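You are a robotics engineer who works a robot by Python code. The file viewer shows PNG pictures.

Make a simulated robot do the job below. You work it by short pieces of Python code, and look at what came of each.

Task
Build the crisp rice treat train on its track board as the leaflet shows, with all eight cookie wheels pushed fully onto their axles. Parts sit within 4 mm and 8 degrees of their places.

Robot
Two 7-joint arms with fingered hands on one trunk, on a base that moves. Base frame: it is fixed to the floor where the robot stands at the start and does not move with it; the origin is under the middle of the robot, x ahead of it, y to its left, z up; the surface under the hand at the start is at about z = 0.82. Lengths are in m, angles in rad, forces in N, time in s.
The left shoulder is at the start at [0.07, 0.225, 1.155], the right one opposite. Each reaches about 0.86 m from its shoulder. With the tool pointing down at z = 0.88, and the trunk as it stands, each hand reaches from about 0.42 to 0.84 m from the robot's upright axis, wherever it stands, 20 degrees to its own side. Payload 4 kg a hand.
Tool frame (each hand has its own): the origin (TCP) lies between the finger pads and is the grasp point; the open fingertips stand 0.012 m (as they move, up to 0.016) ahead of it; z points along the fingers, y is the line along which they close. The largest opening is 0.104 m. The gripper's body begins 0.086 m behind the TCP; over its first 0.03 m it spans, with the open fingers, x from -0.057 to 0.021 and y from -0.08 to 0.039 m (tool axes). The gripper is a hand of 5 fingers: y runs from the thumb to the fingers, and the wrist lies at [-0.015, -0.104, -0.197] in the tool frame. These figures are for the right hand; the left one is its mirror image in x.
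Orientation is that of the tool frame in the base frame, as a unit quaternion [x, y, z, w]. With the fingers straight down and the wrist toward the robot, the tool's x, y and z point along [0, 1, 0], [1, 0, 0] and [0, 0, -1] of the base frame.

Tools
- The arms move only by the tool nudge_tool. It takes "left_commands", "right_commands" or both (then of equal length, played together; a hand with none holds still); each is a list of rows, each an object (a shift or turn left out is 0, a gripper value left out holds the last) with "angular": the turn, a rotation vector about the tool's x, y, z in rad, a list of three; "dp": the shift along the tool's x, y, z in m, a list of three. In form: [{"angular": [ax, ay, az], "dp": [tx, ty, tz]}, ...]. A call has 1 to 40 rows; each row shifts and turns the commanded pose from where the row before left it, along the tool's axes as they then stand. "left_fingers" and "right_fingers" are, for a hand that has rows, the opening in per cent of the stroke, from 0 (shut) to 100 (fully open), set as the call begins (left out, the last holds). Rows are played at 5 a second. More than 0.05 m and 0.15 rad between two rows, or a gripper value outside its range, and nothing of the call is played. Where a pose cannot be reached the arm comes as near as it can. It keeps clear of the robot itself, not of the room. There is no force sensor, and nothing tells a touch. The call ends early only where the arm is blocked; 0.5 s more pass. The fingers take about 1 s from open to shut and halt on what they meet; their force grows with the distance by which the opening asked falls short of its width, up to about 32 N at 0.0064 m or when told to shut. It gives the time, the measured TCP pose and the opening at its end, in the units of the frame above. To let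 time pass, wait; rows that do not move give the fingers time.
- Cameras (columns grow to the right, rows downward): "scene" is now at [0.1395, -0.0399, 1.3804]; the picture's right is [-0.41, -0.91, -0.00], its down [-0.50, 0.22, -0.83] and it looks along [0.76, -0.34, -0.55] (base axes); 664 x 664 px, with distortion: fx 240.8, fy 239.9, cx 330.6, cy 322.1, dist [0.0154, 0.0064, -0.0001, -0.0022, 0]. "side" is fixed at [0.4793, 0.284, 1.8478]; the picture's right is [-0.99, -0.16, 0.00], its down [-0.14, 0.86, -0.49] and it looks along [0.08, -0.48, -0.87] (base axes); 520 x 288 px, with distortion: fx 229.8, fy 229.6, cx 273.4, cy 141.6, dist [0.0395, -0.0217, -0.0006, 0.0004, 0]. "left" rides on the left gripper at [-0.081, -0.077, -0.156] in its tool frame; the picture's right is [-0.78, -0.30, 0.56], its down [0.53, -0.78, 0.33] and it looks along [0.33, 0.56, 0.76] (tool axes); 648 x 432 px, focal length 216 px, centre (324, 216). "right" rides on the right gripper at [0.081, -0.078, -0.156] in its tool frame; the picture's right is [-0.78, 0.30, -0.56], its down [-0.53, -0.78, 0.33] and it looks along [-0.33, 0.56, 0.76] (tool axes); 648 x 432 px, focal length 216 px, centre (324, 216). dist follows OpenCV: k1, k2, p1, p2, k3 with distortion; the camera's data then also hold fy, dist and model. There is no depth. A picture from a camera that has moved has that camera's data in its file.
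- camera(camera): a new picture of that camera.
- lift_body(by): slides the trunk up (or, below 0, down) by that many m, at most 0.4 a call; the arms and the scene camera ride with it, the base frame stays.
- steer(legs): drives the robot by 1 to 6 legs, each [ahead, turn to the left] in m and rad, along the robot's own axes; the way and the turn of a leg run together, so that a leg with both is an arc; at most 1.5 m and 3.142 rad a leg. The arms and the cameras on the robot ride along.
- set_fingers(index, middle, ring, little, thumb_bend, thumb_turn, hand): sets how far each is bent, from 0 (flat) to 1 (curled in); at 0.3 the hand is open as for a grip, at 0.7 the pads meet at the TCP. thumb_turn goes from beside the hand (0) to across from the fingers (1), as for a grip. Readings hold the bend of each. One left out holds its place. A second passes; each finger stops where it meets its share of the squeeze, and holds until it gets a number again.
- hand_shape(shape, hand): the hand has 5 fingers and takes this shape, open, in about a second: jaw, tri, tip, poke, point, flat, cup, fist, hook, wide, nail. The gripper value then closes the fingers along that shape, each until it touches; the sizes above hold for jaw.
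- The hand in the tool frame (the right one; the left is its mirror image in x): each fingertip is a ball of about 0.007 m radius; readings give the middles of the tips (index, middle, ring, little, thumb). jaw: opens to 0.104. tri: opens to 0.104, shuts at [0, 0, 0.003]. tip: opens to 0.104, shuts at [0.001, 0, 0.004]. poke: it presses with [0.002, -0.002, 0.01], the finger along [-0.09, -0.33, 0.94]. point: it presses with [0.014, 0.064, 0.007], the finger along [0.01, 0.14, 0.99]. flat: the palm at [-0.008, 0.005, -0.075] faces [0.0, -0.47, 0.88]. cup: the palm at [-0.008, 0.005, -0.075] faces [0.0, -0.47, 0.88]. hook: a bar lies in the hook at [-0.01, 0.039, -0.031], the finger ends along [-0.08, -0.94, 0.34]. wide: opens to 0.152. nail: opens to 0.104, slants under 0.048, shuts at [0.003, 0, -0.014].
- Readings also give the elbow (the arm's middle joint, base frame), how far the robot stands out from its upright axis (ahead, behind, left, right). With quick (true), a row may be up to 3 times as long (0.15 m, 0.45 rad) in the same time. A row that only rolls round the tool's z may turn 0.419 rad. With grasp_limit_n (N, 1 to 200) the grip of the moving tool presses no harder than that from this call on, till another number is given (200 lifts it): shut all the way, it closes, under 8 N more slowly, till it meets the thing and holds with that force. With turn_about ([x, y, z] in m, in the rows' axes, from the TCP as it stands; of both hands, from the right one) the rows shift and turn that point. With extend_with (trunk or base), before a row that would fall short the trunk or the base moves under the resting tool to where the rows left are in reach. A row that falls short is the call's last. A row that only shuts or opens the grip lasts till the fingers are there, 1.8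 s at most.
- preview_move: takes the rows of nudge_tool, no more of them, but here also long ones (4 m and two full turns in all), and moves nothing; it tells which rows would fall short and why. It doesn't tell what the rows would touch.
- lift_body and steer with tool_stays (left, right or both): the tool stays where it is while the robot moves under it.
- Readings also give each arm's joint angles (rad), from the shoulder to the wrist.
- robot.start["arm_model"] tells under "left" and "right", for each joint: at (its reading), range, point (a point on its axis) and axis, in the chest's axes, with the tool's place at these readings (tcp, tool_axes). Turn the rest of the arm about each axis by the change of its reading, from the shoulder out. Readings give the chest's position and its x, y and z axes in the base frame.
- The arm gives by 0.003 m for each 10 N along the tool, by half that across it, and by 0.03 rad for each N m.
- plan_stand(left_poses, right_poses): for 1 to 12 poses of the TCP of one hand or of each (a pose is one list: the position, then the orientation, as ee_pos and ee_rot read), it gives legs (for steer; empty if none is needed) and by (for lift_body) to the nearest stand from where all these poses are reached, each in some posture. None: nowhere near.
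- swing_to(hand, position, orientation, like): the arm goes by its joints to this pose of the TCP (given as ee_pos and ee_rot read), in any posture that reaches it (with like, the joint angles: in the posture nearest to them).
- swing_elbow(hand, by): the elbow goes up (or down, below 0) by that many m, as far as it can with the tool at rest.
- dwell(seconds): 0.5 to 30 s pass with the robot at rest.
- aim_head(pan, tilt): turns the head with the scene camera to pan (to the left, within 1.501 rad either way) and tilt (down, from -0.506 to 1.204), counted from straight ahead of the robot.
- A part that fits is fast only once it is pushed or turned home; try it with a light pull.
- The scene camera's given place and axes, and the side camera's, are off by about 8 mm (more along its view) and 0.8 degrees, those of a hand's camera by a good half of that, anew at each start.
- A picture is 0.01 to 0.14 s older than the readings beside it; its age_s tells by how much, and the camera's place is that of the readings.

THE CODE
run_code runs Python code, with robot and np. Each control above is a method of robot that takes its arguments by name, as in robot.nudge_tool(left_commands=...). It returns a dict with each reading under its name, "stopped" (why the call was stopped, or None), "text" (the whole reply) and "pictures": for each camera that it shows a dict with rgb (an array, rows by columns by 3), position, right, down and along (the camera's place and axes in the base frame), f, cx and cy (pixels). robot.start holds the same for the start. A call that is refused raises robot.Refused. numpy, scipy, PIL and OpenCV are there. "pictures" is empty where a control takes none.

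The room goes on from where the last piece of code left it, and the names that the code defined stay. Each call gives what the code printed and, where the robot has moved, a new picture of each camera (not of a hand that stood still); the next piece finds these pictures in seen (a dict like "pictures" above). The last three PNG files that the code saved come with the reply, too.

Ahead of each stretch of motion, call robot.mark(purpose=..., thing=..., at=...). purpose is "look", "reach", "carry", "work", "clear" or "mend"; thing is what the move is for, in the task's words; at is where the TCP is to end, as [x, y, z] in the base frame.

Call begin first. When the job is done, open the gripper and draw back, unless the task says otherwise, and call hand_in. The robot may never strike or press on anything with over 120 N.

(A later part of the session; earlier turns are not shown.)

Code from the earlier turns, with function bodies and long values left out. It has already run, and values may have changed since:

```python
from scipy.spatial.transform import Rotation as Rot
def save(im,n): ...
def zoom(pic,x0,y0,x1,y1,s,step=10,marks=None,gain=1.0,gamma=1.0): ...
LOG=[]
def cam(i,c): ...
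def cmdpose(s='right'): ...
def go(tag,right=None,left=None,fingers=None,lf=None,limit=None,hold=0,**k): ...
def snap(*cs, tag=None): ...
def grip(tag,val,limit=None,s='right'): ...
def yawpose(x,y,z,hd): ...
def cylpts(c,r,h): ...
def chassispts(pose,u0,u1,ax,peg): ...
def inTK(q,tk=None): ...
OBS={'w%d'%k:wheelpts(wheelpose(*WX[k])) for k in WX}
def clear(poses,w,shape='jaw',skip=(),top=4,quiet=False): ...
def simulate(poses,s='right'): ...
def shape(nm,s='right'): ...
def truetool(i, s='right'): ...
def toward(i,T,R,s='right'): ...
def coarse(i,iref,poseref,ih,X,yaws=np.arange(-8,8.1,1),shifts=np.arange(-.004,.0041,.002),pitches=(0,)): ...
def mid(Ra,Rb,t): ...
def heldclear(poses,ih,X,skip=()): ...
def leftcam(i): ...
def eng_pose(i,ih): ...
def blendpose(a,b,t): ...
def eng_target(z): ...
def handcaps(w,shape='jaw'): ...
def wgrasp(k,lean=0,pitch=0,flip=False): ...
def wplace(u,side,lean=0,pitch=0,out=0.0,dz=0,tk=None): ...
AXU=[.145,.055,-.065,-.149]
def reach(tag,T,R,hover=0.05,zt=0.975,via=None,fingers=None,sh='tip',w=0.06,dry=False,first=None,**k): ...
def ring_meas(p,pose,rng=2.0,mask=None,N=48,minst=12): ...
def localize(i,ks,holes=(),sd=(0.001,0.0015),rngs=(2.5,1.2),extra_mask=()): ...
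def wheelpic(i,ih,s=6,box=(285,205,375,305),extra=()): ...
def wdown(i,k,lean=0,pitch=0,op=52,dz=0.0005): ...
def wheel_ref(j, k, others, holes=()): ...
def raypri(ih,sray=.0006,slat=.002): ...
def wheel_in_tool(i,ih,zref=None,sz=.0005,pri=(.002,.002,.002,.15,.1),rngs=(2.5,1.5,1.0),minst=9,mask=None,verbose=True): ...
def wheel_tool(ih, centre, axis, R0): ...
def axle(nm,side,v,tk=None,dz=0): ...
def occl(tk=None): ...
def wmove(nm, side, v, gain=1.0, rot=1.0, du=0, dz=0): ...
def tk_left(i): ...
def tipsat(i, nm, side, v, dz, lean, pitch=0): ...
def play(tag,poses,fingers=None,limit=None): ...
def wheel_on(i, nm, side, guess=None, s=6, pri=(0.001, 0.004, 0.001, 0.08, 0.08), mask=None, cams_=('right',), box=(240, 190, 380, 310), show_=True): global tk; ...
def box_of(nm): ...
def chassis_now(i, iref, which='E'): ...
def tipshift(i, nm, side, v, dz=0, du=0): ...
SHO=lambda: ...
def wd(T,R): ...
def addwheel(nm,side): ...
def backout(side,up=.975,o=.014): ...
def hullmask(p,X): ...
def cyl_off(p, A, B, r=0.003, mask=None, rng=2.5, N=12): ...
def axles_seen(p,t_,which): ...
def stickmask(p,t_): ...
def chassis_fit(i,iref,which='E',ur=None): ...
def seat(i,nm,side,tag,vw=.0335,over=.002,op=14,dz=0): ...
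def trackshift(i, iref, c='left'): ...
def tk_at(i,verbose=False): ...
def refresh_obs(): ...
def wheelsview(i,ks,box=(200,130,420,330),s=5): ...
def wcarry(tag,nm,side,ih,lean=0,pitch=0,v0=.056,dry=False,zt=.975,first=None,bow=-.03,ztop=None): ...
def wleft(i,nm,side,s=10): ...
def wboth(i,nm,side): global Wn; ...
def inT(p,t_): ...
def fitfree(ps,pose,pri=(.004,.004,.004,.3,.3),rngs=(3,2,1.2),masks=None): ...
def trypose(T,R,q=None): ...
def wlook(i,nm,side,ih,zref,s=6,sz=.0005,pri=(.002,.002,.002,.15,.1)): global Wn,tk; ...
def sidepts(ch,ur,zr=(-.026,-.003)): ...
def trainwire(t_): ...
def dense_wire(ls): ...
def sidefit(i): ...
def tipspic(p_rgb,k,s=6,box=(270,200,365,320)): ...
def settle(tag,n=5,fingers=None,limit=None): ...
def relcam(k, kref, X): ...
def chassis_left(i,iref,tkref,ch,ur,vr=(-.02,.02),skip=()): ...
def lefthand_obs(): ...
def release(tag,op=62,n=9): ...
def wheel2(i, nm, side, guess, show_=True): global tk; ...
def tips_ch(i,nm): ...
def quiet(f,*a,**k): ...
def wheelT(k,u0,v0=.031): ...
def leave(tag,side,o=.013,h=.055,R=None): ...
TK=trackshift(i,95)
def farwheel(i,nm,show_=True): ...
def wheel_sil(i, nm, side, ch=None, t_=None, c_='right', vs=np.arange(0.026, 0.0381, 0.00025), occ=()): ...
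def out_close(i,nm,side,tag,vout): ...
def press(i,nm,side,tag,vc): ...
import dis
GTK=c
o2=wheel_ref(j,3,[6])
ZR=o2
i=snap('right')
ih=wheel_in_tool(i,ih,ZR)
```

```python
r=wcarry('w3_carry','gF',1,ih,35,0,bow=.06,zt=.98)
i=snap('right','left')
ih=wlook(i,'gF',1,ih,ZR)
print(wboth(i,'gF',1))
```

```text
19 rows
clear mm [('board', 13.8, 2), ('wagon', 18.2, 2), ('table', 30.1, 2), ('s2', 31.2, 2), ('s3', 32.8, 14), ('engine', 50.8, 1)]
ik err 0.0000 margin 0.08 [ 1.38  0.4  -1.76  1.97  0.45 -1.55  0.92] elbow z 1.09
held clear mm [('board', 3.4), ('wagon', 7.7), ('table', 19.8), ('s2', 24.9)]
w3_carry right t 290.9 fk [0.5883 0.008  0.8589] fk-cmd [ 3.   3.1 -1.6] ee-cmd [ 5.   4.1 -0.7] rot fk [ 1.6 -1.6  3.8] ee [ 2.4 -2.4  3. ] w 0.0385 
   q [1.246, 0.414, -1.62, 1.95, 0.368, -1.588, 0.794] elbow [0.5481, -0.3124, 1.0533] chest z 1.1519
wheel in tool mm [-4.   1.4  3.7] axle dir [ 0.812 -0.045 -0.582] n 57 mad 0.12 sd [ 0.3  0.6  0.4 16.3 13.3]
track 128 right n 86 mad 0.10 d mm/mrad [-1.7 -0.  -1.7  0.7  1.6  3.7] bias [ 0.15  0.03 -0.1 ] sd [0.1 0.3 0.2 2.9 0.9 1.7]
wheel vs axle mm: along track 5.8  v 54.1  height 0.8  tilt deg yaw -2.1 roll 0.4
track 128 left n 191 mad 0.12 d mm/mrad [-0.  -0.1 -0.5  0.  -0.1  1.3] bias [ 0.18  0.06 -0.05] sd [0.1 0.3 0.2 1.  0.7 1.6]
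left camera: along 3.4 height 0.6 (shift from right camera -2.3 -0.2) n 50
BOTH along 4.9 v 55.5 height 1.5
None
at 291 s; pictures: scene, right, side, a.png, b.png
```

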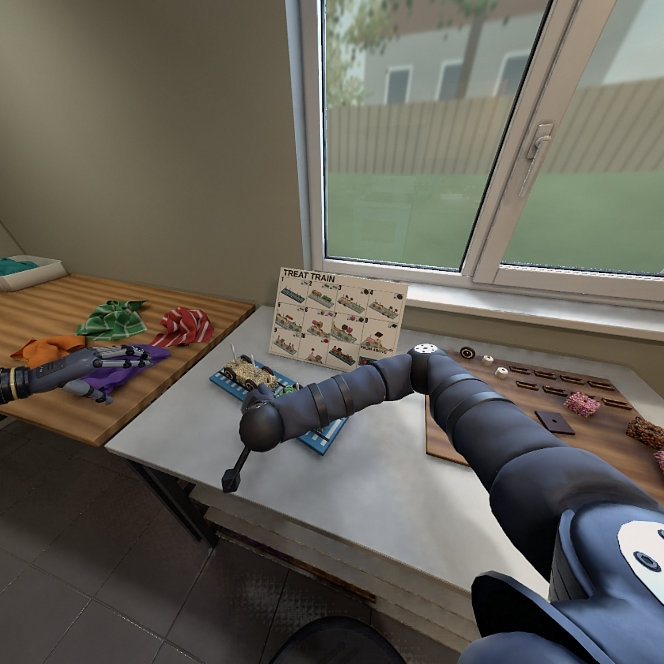

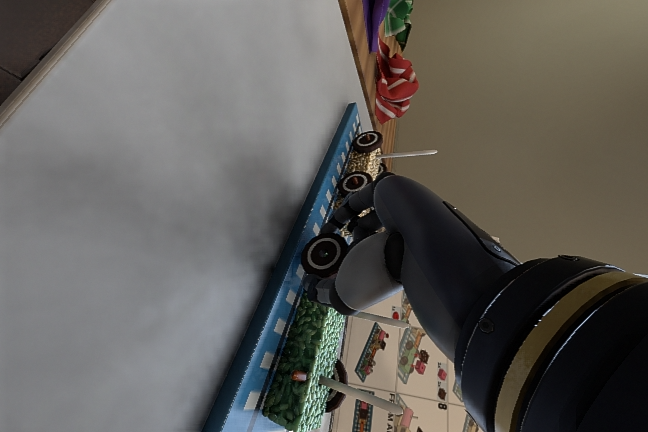

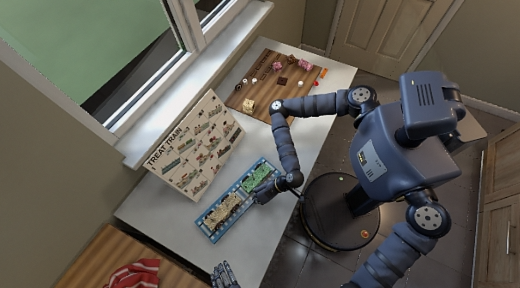

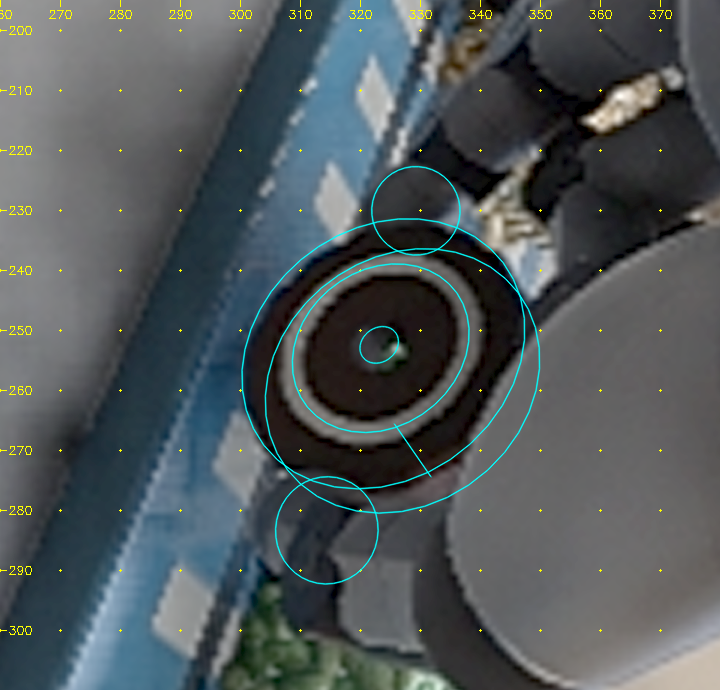

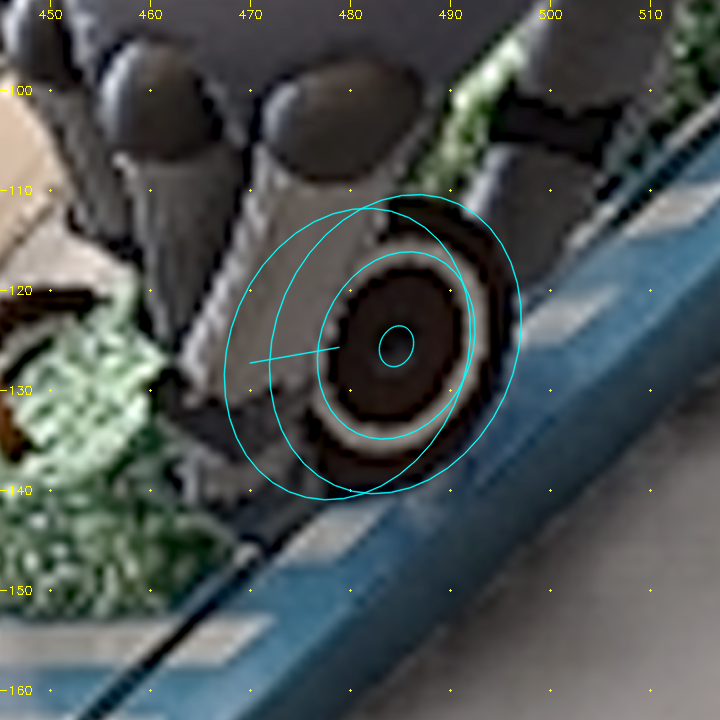

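```python
tg=wmove('gF',1,.0495)
d=TK[1].T@(tg[0]-cmdpose()[0]); print('shift in track mm',np.round(d*1e3,1), np.degrees(Rot.from_matrix(tg[1]@cmdpose()[1].T).as_rotvec()))
assert -7<d[0]*1e3<-3 and -8<d[1]*1e3<-3 and abs(d[2])<.003
r=go('w3_near',right=[tg],v=.05)
i=snap('right','left')
ih=wlook(i,'gF',1,ih,ZR)
wboth(i,'gF',1)
```

```text
shift in track mm [-4.8 -5.8 -1.5] [-0.2173 -0.3291 -2.1033]
w3_near right t 291.6 fk [0.5908 0.0014 0.8584] fk-cmd [ 2.2  2.6 -0.7] ee-cmd [ 1.7  1.9 -1.5] rot fk [0.2 4.2 1. ] ee [1.2 3.7 1.1] w 0.0381 
   q [1.255, 0.417, -1.634, 1.951, 0.377, -1.614, 0.827] elbow [0.5488, -0.3147, 1.0553] chest z 1.1529
wheel in tool mm [-3.5  1.4  3.6] axle dir [ 0.812 -0.027 -0.584] n 59 mad 0.11 sd [ 0.3  0.6  0.4 15.1 13.3]
track 129 right n 92 mad 0.10 d mm/mrad [-0.4 -0.3 -0.1  1.4  2.   0.9] bias [ 0.1   0.06 -0.09] sd [0.1 0.2 0.1 2.4 0.7 1.4]
wheel vs axle mm: along track 0.1  v 48.8  height -1.6  tilt deg yaw 1.0 roll 0.3
track 129 left n 192 mad 0.11 d mm/mrad [-0.  -0.  -0.5 -0.1 -0.   0.4] bias [ 0.16  0.03 -0.05] sd [0.1 0.3 0.2 1.  0.7 1.6]
left camera: along -2.1 height -1.4 (shift from right camera -2.2 0.2) n 54
BOTH along -0.7 v 50.2 height -0.8
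at 292 s; pictures: scene, right, side, a.png, b.png
```

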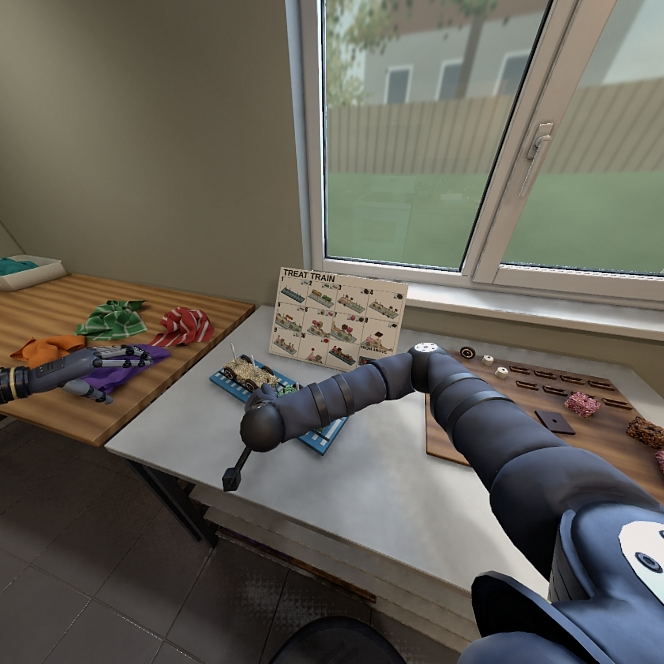

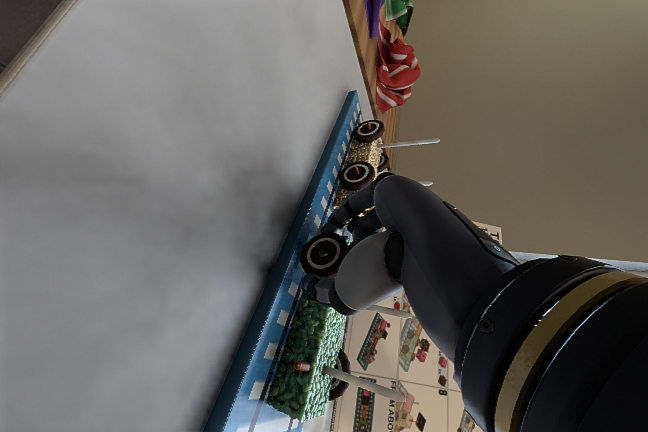

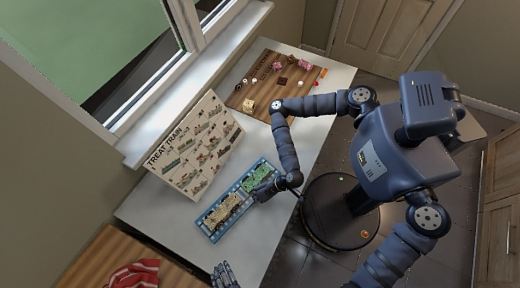

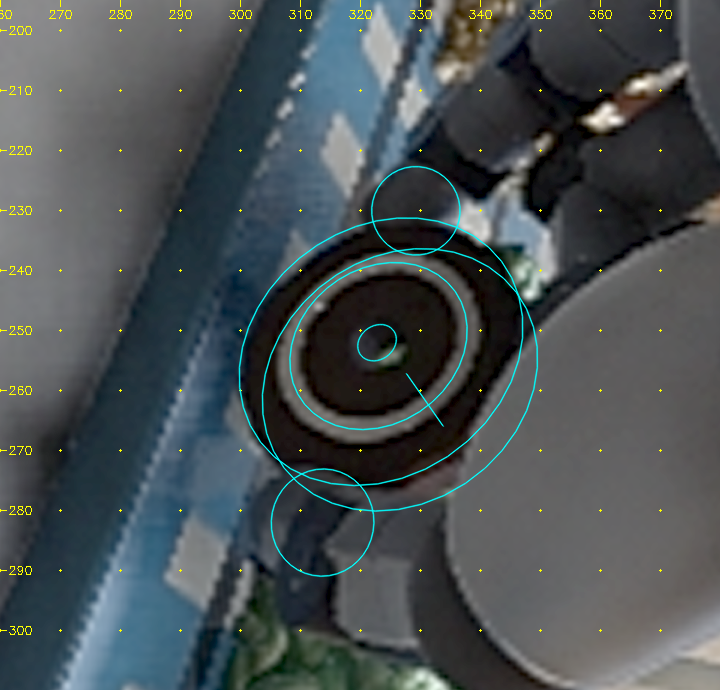

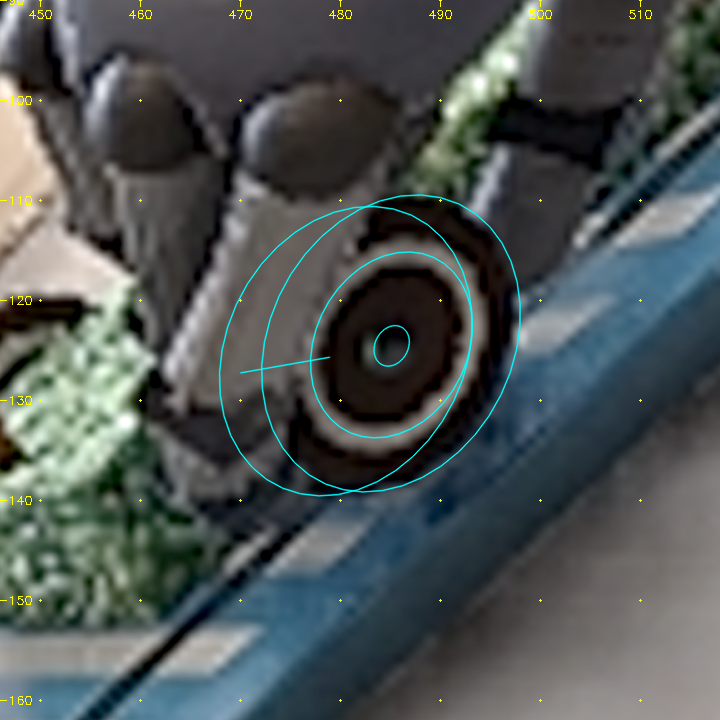

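```python
tc_=tips_ch(i,'gF'); print(tc_)
lead=.0502-tc_[:,1].min(); print('tips lead wheel by',lead)
vend=max(.031,.0257+.007+lead-.0005); print(vend)
a,b=wmove('gF',1,.0475),wmove('gF',1,vend)
robot.mark(purpose='work',thing='cookie wheel onto wagon front near axle',at=[float(x) for x in b[0]])
r=go('w3_push',right=[a,b],v=.018)
i=snap('right','left')
ih=wlook(i,'gF',1,ih,ZR)
wboth(i,'gF',1)
trackshift(i,98)
```

```text
[[ 0.0492  0.0515 -0.0082]
 [-0.0022  0.0529 -0.0067]]
tips lead wheel by -0.0012952001905738308
0.031
w3_push right t 293.4 fk [ 0.6069 -0.0083  0.8606] fk-cmd [2.2 2.9 0.7] ee-cmd [ 2.7  2.9 -0.7] rot fk [3.2 1.1 2. ] ee [1.9 1.2 3. ] w 0.0382 
   q [1.262, 0.469, -1.63, 1.955, 0.374, -1.559, 0.791] elbow [0.5492, -0.3281, 1.0586] chest z 1.153
wheel in tool mm [-3.   1.3  3.4] axle dir [ 0.814 -0.011 -0.581] n 61 mad 0.13 sd [ 0.3  0.6  0.4 13.6 12.5]
track 130 right n 126 mad 0.07 d mm/mrad [-0.2 -0.3  0.7 -1.6  1.2  1.4] bias [ 0.14  0.02 -0.12] sd [0.1 0.2 0.1 2.5 0.6 1.2]
wheel vs axle mm: along track 0.7  v 30.5  height -0.2  tilt deg yaw 0.9 roll -0.1
track 130 left n 195 mad 0.12 d mm/mrad [-0.1 -0.5 -0.6 -0.1  0.1  0.5] bias [ 0.17  0.06 -0.07] sd [0.1 0.3 0.2 1.  0.7 1.6]
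left camera: along -1.3 height -0.1 (shift from right camera -2.0 0.1) n 56
BOTH along 0.0 v 31.8 height 0.5
board du 0.0 dv -0.1 mm yaw 0.01 deg ncc 0.94
at 294 s; pictures: scene, right, side, a.png, b.png
```

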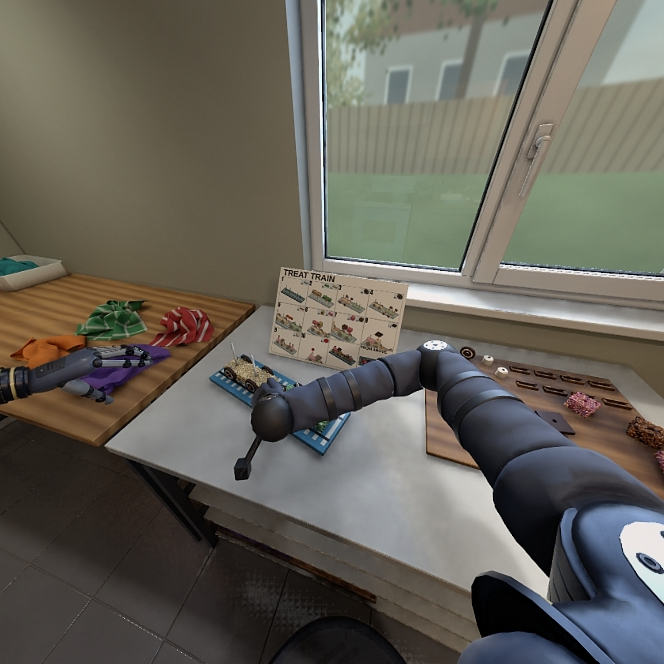

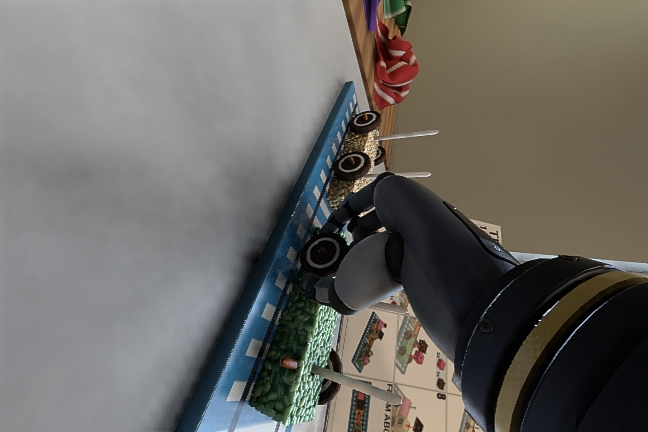

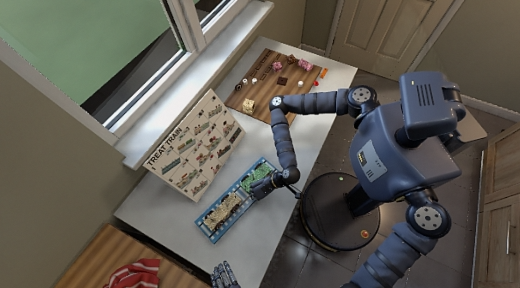

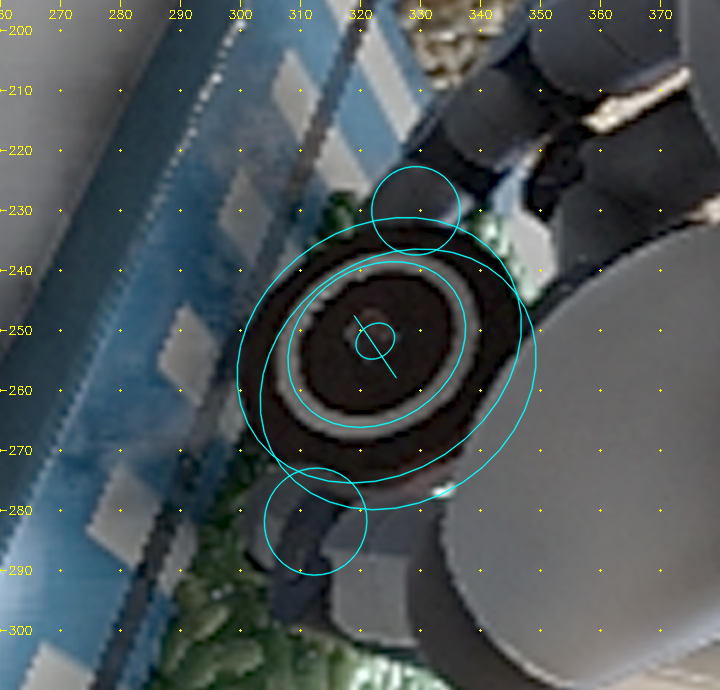

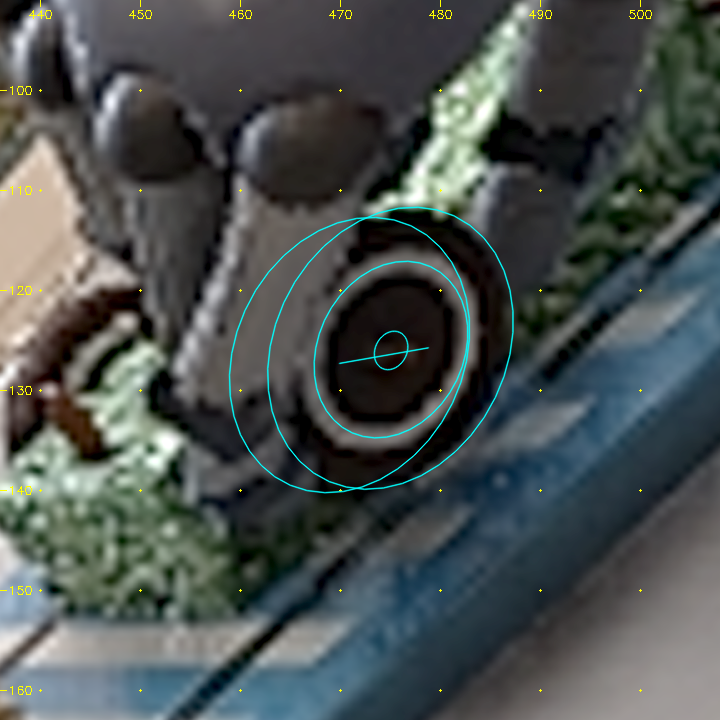

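```python
robot.mark(purpose='work',thing='cookie wheel on wagon front near axle: let go to press it home',at=[float(x) for x in cmdpose()[0]])
r=release('w3_rel')
i=snap('right','left')
print(wheel2(i,'gF',1,axle('gF',1,.031) if False else None) if False else '')
wheelpic(i,ih)
try: print(quiet(wheelT,i,AXU[2]))
except Exception as e: print('wheelT',e)
```

```text
w3_rel_open t 298.0 w 0.0628 tips [[0.0, 0.0398, 0.0037], [-0.0004, -0.0387, 0.0022]] [0.45, 0.93, 0.95, 0.96, 0.46, 1.0]

((array([-0.0661,  0.0333,  0.0235]), array([[ 1.    ,  0.0091,  0.    ],
       [-0.0091,  1.    ,  0.0001],
       [ 0.    , -0.0001,  1.    ]])), {'position': array([-0.1411,  0.1925,  0.1039]), 'right': array([ 0.2793, -0.3184,  0.9059]), 'down': array([-0.7985, -0.601 ,  0.0349]), 'along': array([ 0.5334, -0.733 , -0.4221]), 'f': 216.1, 'cx': 324.0, 'cy': 216.0, 'age_s': 0.027, 'rgb': array([[[147, 148, 149],
        [146, 147, 147],
        [148, 147, 148],
        ...,
        [127, 120,  98],
        [128, 120,  99],
        [127, 119,  98]],

       [[148, 149, 149],
        [145, 147, 147],
        [147, 147, 148],
        ...,
        [127, 120,  99],
        [126, 119,  97],
        [127, 120,  98]],

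       [[146, 147, 147],
        [148, 148, 148],
        [145, 145, 146],
        ...,
        [128, 121,  99],
        [126, 119,  97],
        [126, 120,  97]],

       ...,

       [[129, 131, 133],
        [127, 129, 131],
        [128, 129, 131],
        ...,
        [  7,   8,  11],
        [  7,   8,  11],
        [  8,   8,  11]],

       [[128, 130, 131],
        [126, 128, 130],
        [128, 130, 131],
        ...,
        [  7,   9,  12],
        [  7,   8,  11],
        [  8,   8,  11]],

       [[130, 130, 132],
        [129, 130, 132],
        [127, 129, 130],
        ...,
        [  9,  10,  13],
        [  7,   8,  11],
        [  8,   7,  12]]], shape=(432, 648, 3), dtype=uint8)})
at 299 s; pictures: scene, right, side, a.png
```

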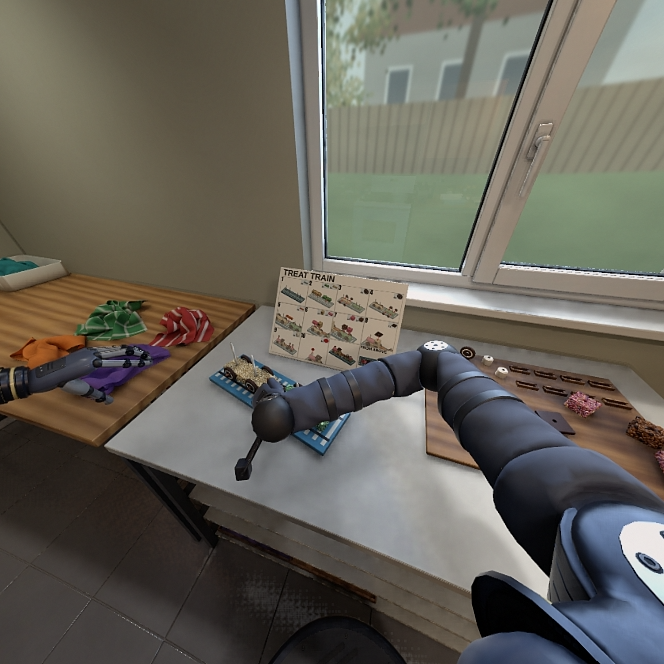

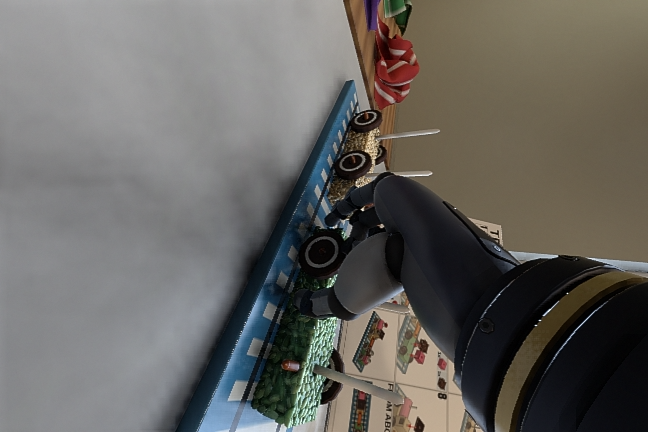

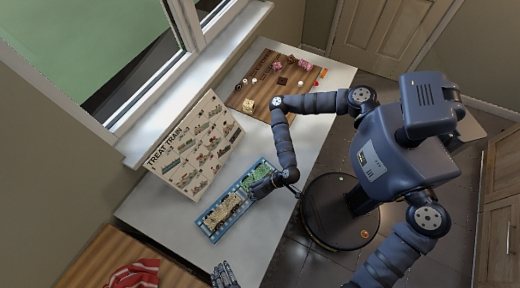

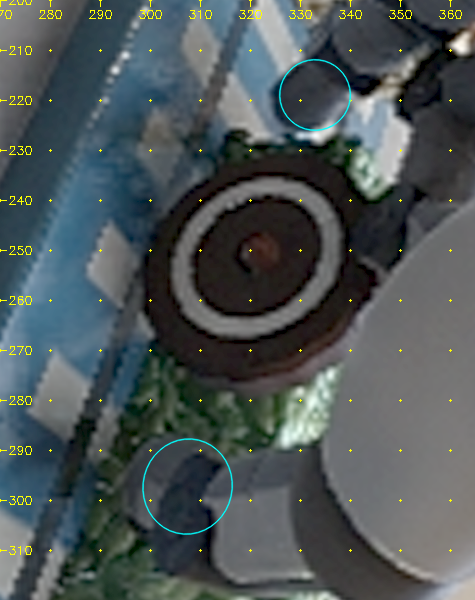

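```python
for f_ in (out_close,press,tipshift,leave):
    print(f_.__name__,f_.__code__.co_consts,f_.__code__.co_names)
dis.dis(out_close)
```

```text
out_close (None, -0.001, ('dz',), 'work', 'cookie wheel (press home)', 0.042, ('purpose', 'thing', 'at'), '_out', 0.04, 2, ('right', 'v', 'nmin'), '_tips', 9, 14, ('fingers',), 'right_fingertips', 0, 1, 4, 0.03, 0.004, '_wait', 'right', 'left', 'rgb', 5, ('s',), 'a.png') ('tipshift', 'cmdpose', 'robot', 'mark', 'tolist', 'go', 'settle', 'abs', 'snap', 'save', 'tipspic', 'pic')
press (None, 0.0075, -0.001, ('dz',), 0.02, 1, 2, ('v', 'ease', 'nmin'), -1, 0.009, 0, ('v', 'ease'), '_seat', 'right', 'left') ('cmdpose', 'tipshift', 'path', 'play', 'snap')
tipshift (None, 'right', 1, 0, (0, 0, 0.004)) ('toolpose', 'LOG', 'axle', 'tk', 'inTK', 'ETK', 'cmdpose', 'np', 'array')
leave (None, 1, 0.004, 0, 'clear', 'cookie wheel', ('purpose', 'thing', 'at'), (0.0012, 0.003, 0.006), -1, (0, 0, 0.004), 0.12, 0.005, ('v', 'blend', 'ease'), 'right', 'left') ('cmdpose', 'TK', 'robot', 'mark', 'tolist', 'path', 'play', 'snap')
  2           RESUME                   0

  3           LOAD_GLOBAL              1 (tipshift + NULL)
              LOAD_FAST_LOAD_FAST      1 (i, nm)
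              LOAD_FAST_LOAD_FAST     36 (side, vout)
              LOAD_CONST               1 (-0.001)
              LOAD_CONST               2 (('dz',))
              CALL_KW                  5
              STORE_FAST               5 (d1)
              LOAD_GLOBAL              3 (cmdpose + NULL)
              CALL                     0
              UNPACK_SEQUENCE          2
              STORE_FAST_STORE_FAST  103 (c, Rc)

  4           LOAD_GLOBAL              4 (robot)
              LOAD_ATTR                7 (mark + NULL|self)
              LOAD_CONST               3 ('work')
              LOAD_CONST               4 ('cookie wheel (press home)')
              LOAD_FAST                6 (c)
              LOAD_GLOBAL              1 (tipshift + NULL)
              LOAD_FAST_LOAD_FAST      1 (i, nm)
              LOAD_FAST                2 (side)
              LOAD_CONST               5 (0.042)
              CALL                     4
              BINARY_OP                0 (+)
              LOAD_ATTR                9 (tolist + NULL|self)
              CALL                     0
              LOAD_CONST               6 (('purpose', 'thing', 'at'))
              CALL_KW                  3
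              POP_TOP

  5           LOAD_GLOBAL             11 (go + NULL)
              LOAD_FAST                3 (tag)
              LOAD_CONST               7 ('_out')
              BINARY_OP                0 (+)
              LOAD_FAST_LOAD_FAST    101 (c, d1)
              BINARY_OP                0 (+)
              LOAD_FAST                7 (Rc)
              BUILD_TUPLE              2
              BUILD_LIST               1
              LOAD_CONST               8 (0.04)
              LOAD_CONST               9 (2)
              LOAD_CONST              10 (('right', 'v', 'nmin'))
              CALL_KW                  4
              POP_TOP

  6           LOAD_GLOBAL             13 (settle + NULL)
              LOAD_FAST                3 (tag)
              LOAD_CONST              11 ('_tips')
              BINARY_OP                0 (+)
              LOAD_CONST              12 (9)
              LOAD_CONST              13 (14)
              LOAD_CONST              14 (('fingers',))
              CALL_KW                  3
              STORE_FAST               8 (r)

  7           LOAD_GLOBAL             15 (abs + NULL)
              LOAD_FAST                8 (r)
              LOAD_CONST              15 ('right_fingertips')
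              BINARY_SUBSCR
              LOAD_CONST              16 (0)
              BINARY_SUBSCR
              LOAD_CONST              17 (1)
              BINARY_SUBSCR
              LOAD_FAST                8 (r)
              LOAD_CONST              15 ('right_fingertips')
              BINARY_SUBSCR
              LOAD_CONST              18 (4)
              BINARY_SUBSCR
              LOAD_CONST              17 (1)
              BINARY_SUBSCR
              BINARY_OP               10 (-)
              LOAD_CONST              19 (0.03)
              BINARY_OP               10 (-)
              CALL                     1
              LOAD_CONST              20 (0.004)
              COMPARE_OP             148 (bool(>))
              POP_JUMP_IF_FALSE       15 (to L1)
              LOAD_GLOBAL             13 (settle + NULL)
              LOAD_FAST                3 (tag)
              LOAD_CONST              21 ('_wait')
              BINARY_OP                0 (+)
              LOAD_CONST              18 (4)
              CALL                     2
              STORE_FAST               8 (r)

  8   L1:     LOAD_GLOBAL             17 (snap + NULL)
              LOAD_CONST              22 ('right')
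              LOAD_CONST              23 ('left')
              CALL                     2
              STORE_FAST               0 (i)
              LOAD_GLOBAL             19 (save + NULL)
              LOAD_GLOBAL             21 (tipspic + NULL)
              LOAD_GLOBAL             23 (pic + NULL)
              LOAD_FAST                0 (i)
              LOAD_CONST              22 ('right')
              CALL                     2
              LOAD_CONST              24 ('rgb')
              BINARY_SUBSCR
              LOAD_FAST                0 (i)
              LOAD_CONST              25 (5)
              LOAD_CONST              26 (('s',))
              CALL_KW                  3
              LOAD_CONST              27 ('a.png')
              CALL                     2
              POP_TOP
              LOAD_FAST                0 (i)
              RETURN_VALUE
at 299 s; pictures: none, as the robot has not moved
```

```python
i=out_close(i,'gF',1,'w3',.058)
w_=quiet(wheelT,i,AXU[2])[0]; print(np.round(w_[0]*1e3,1))
print(tips_ch(i,'gF'))
trackshift(i,98)
```

```text
w3_out right t 301.4 fk [0.5865 0.0061 0.8625] fk-cmd [ 2.8  1.5 -0.2] ee-cmd [2.4 2.2 0.9] rot fk [ 1.7 -0.2  1. ] ee [ 1.9 -0.8  1.5] w 0.0666 
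   q [1.251, 0.405, -1.625, 1.958, 0.368, -1.625, 0.812] elbow [0.5477, -0.31, 1.0549] chest z 1.1529
w3_tips t 304.5 w 0.0142 tips [[0.0019, 0.0152, 0.0042], [0.0001, -0.0147, 0.0036]] [0.64, 0.93, 0.95, 0.96, 0.64, 1.0]
[-66.1  33.2  23.2]
[[ 0.0409  0.0596 -0.0069]
 [ 0.011   0.0593 -0.0055]]
board du -0.0 dv 0.0 mm yaw 0.03 deg ncc 0.96
at 305 s; pictures: scene, right, side, a.png
```

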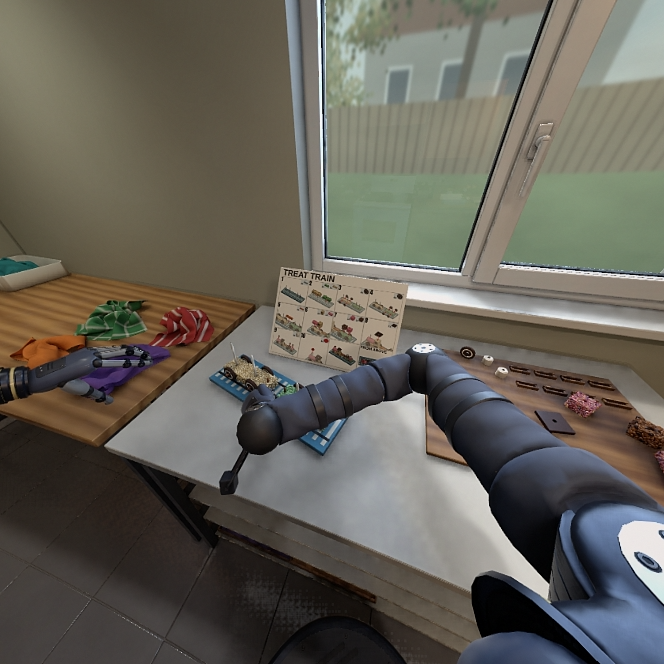

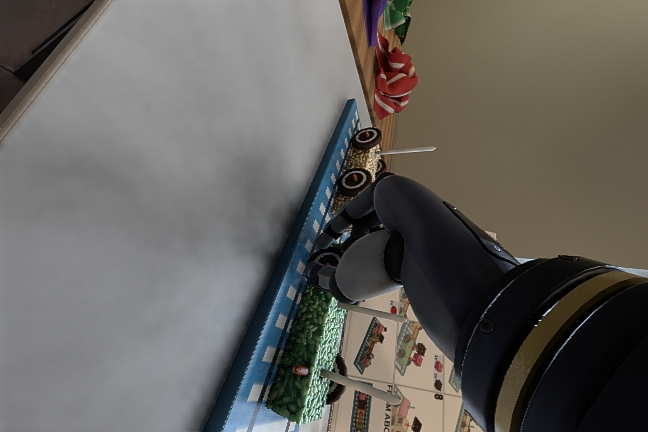

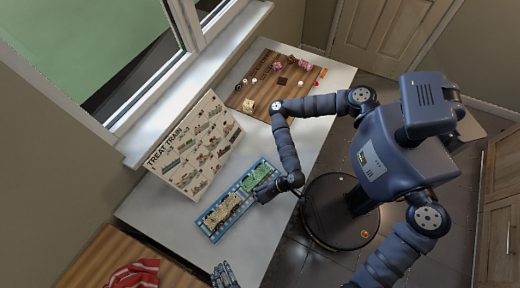

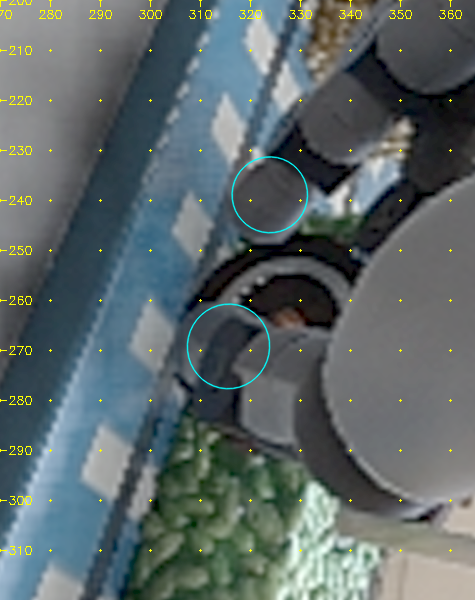

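```python
i_prev=i
i=press(i,'gF',1,'w3',.043)
w_=quiet(wheelT,i,AXU[2])[0]; print(np.round(w_[0]*1e3,1))
print(tips_ch(i,'gF'))
trackshift(i,98)
try: print(chassis_left(i,i_prev,TK,GTK,(-.07,-.02)))
except Exception as e: print(e)
A_=cam(i_prev,'left');B_=cam(i,'left')
save(np.hstack([zoom(A_,410,80,520,170,6),zoom(B_,410,80,520,170,6)]),'a.png')
```

```text
w3_seat right t 310.6 fk [ 0.5981 -0.0026  0.8612] fk-cmd [ 1.9  2.2 -1. ] ee-cmd [ 1.9  1.6 -1.5] rot fk [1.9 1.  2. ] ee [ 1.9 -0.8  1.5] w 0.0142 
   q [1.251, 0.443, -1.621, 1.958, 0.368, -1.59, 0.794] elbow [0.5476, -0.3251, 1.0538] chest z 1.1529
[-66.   29.2  23.5]
[[ 0.0394  0.0441 -0.0081]
 [ 0.0095  0.0438 -0.0067]]
board du -0.0 dv 0.0 mm yaw 0.02 deg ncc 0.95
134 ncc 0.88 chassis [-0.0881 -0.0121  0.0301] ypr [ 4.02  0.05 -0.05]
(array([-0.0881, -0.0121,  0.0301]), array([[ 0.9975, -0.0701,  0.0008],
       [ 0.0701,  0.9975,  0.001 ],
       [-0.0008, -0.0009,  1.    ]]))
at 311 s; pictures: scene, right, side, a.png
```

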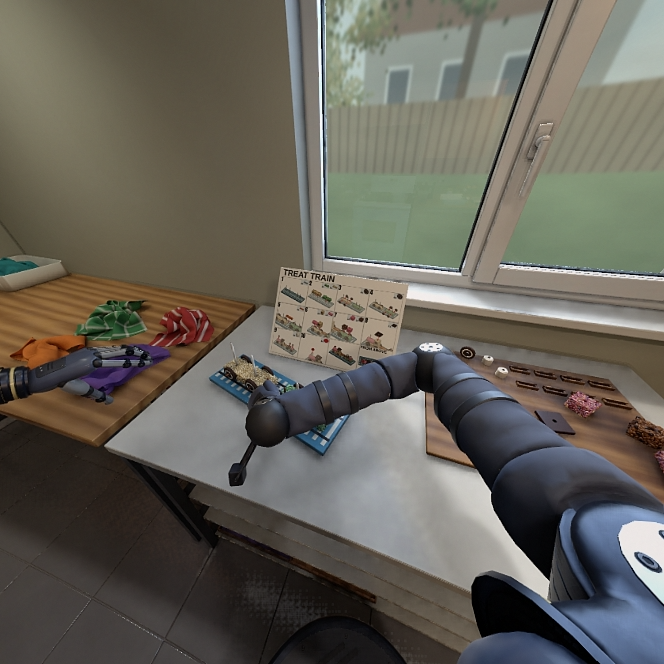

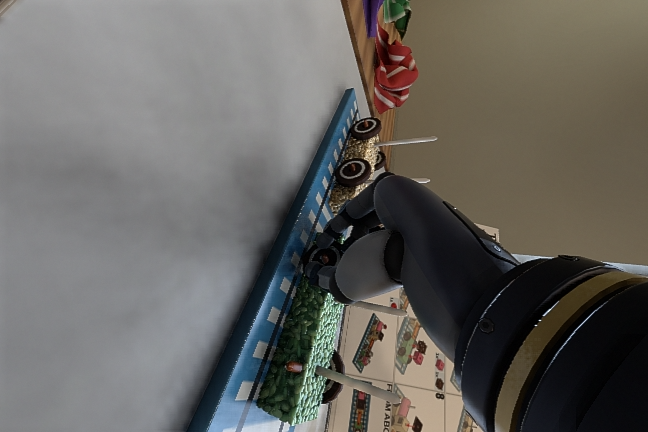

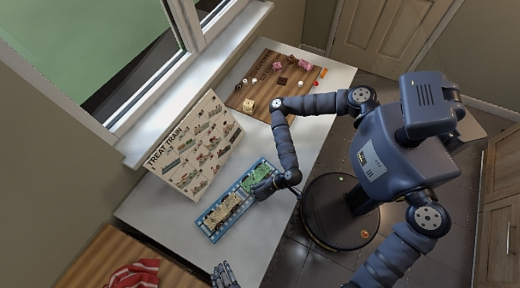

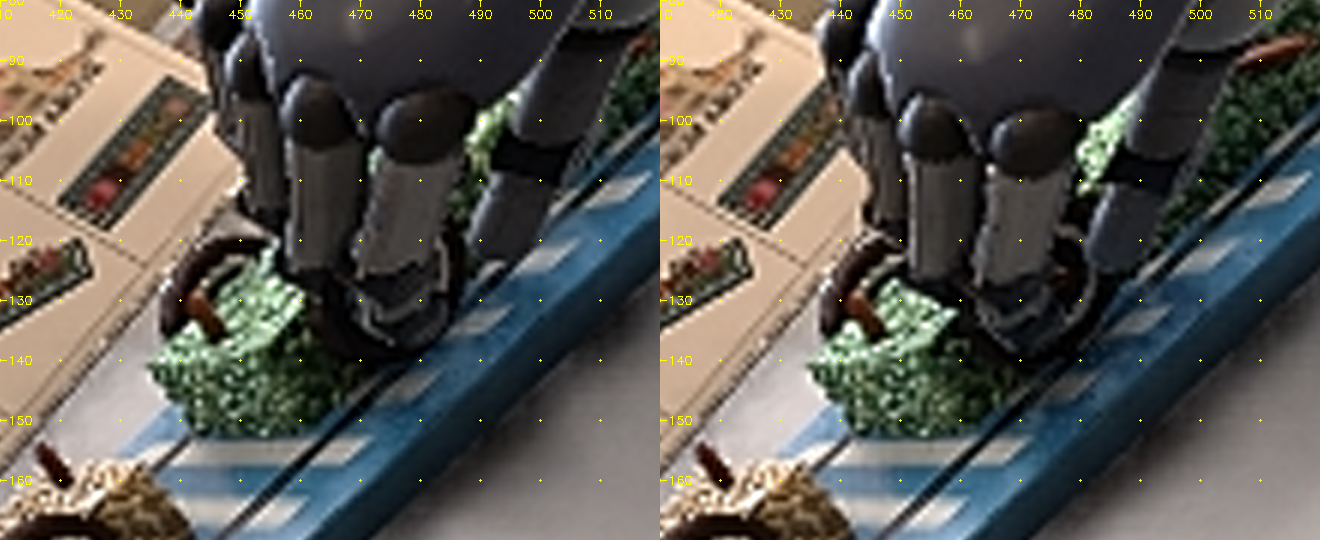

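```python
i=leave('w3_leave',1)
print(i,len(LOG))
i=len(LOG)-1
trackshift(i,98)
w_=quiet(wheelT,i,AXU[2])[0]; print(np.round(w_[0]*1e3,1))
c=chassis_fit(i,105,'G')
```

```text
w3_leave right t 313.1 fk [0.5845 0.0061 0.9147] fk-cmd [ 2.8  2.4 -2.5] ee-cmd [ 2.6  3.4 -1. ] rot fk [2.6 0.  1.4] ee [ 1.9 -0.8  1.5] w 0.0142 
   q [1.335, 0.405, -1.545, 2.012, 0.48, -1.702, 0.768] elbow [0.5565, -0.3083, 1.0797] chest z 1.1502
135 136
board du 0.0 dv 0.1 mm yaw 0.02 deg ncc 0.97
[-66.   29.1  23.5]
ncc 0.31 n 1577 G now [-0.091  -0.0021  0.0301] ypr [ 0.11  0.05 -0.05]
at 314 s; pictures: scene, right, side
```

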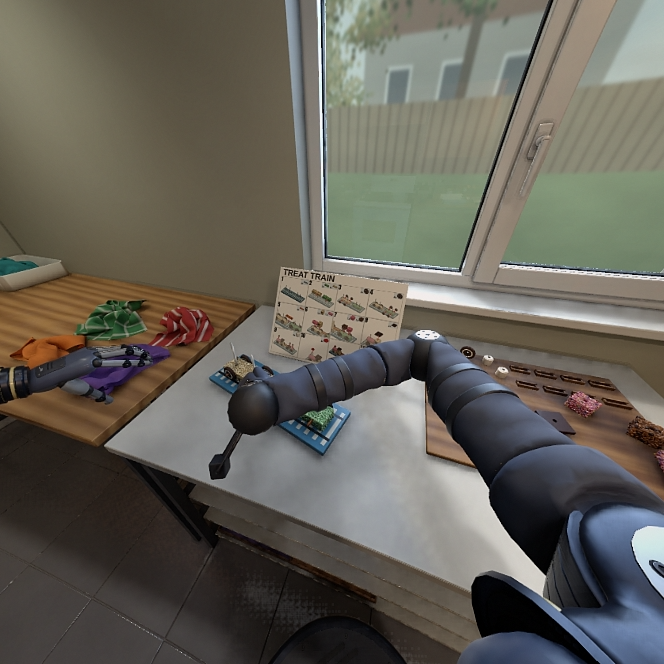

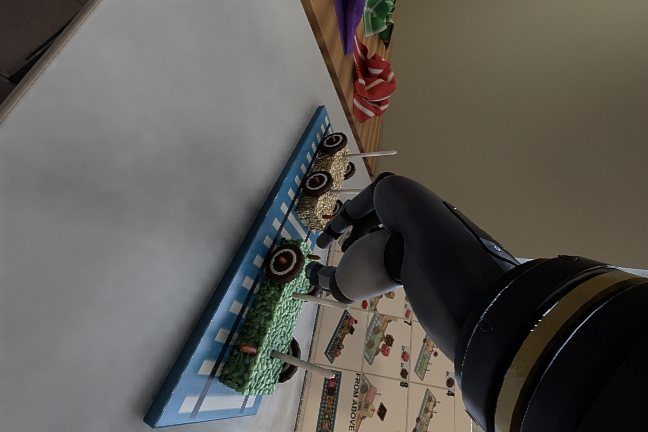

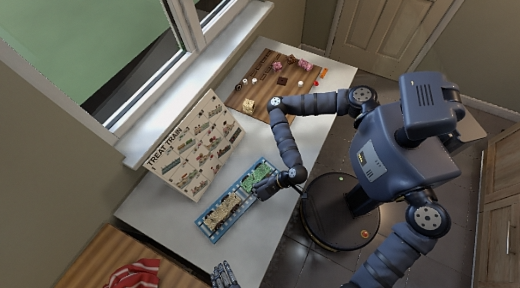

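```python
G135=chassis_left(135,124,TK,GTK,(-.075,.05))
A_=cam(124,'left');B_=cam(135,'left')
save(np.hstack([zoom(A_,420,60,550,170,6),zoom(B_,420,60,550,170,6)]),'a.png')
addwheel('gF',1)
for pitch in (-10,-15,-20):
    Tg,Rg_=wgrasp(6,35,pitch)
    print('pitch',pitch)
    clear([(Tg+np.array([0,0,h]),Rg_) for h in (0,.01,.02,.03,.045)],.055,'tip',skip=('w6',))
Tg,Rg_=wgrasp(6,35,-15)
o=reach('w6_reach',Tg,Rg_,hover=.045,zt=.985,fingers=52,dry=True)
```

```text
135 ncc 0.56 chassis [-0.0909 -0.0019  0.0301] ypr [-0.38  0.05 -0.05]
pitch -10
clear mm [('m1', 8.5, 14), ('m2', 50.0, 14), ('cab', 56.5, 15), ('roof', 160.2, 22)]
pitch -15
clear mm [('m1', 9.4, 14), ('m2', 51.7, 14), ('cab', 55.3, 15), ('roof', 170.1, 22)]
pitch -20
clear mm [('m1', 11.0, 14), ('m2', 53.0, 14), ('cab', 54.3, 15), ('leaflet', 173.9, 15)]
19 rows
clear mm [('w6', 17.8, 2), ('s2', 42.4, 2), ('s3', 42.8, 14), ('m1', 43.6, 14)]
ik err 0.0000 margin 0.25 [ 1.14  1.48 -1.28  1.31  1.35 -0.79 -0.77] elbow z 1.14
not played
at 314 s; pictures: a.png
```

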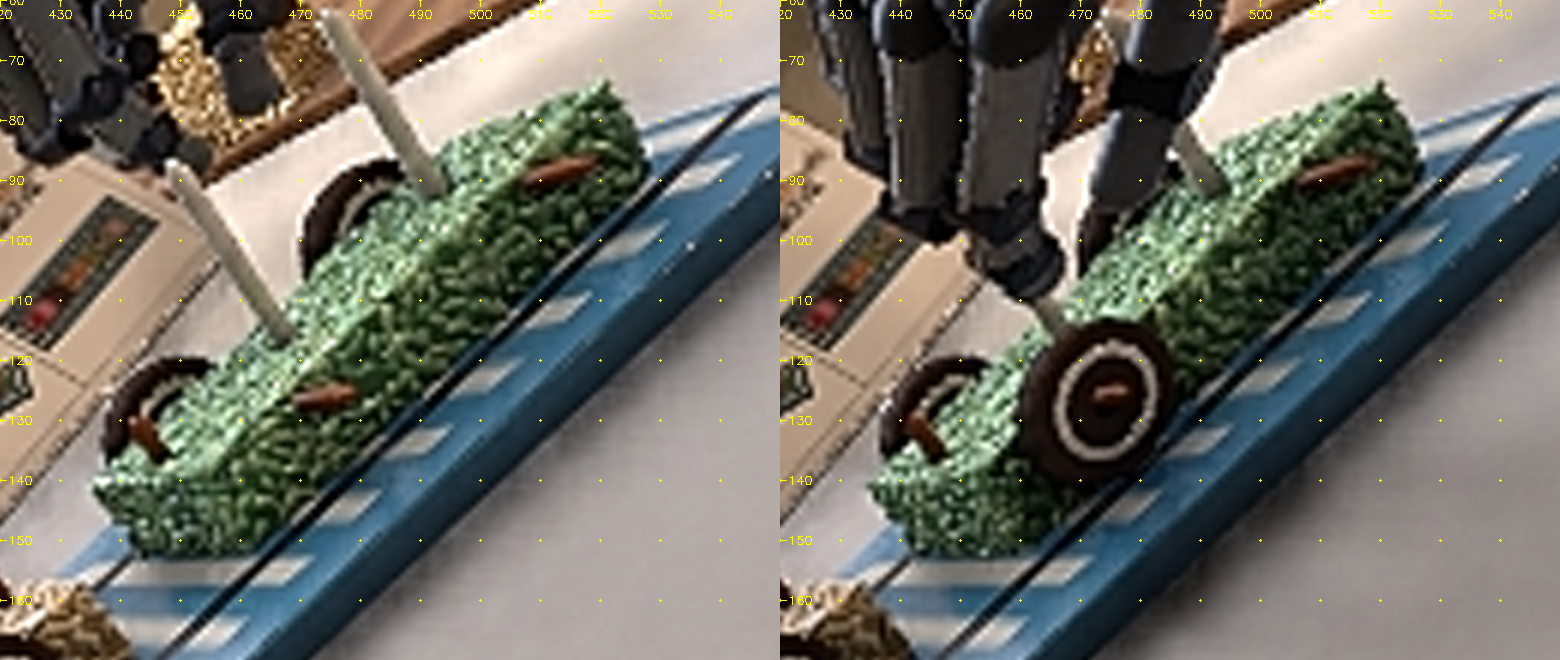

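```python
Tg,Rg_=wgrasp(6,35,-15)
robot.mark(purpose='reach',thing='cookie wheel',at=[float(x) for x in Tg])
o=reach('w6_reach',Tg,Rg_,hover=.045,zt=.985,fingers=52)
i=snap('right','left'); i6h=i
print(i)
localize(i,[6])
G136=chassis_left(i,124,TK,GTK,(-.075,.05))
```

```text
19 rows
clear mm [('w6', 17.8, 2), ('s2', 42.4, 2), ('s3', 42.8, 14), ('m1', 43.6, 14)]
ik err 0.0000 margin 0.25 [ 1.14  1.48 -1.28  1.31  1.35 -0.79 -0.77] elbow z 1.14
w6_reach right t 319.8 fk [ 0.826  -0.5787  0.8986] fk-cmd [ 2.8  2.4 -1.2] ee-cmd [ 2.   1.7 -2. ] rot fk [ 3.7 -1.5  4.2] ee [ 3.7 -1.4  4.6] w 0.0519 
   q [1.204, 1.47, -1.367, 1.297, 1.367, -0.766, -0.768] elbow [0.4109, -0.6077, 1.137] chest z 1.1557
136
localize [-0.4 -1.4  0.3  0.7 -0.1  0.1] {6: (48, 0.06)}
136 ncc 0.56 chassis [-0.0912 -0.0022  0.0301] ypr [-0.52  0.05 -0.05]
at 320 s; pictures: scene, right, side
```

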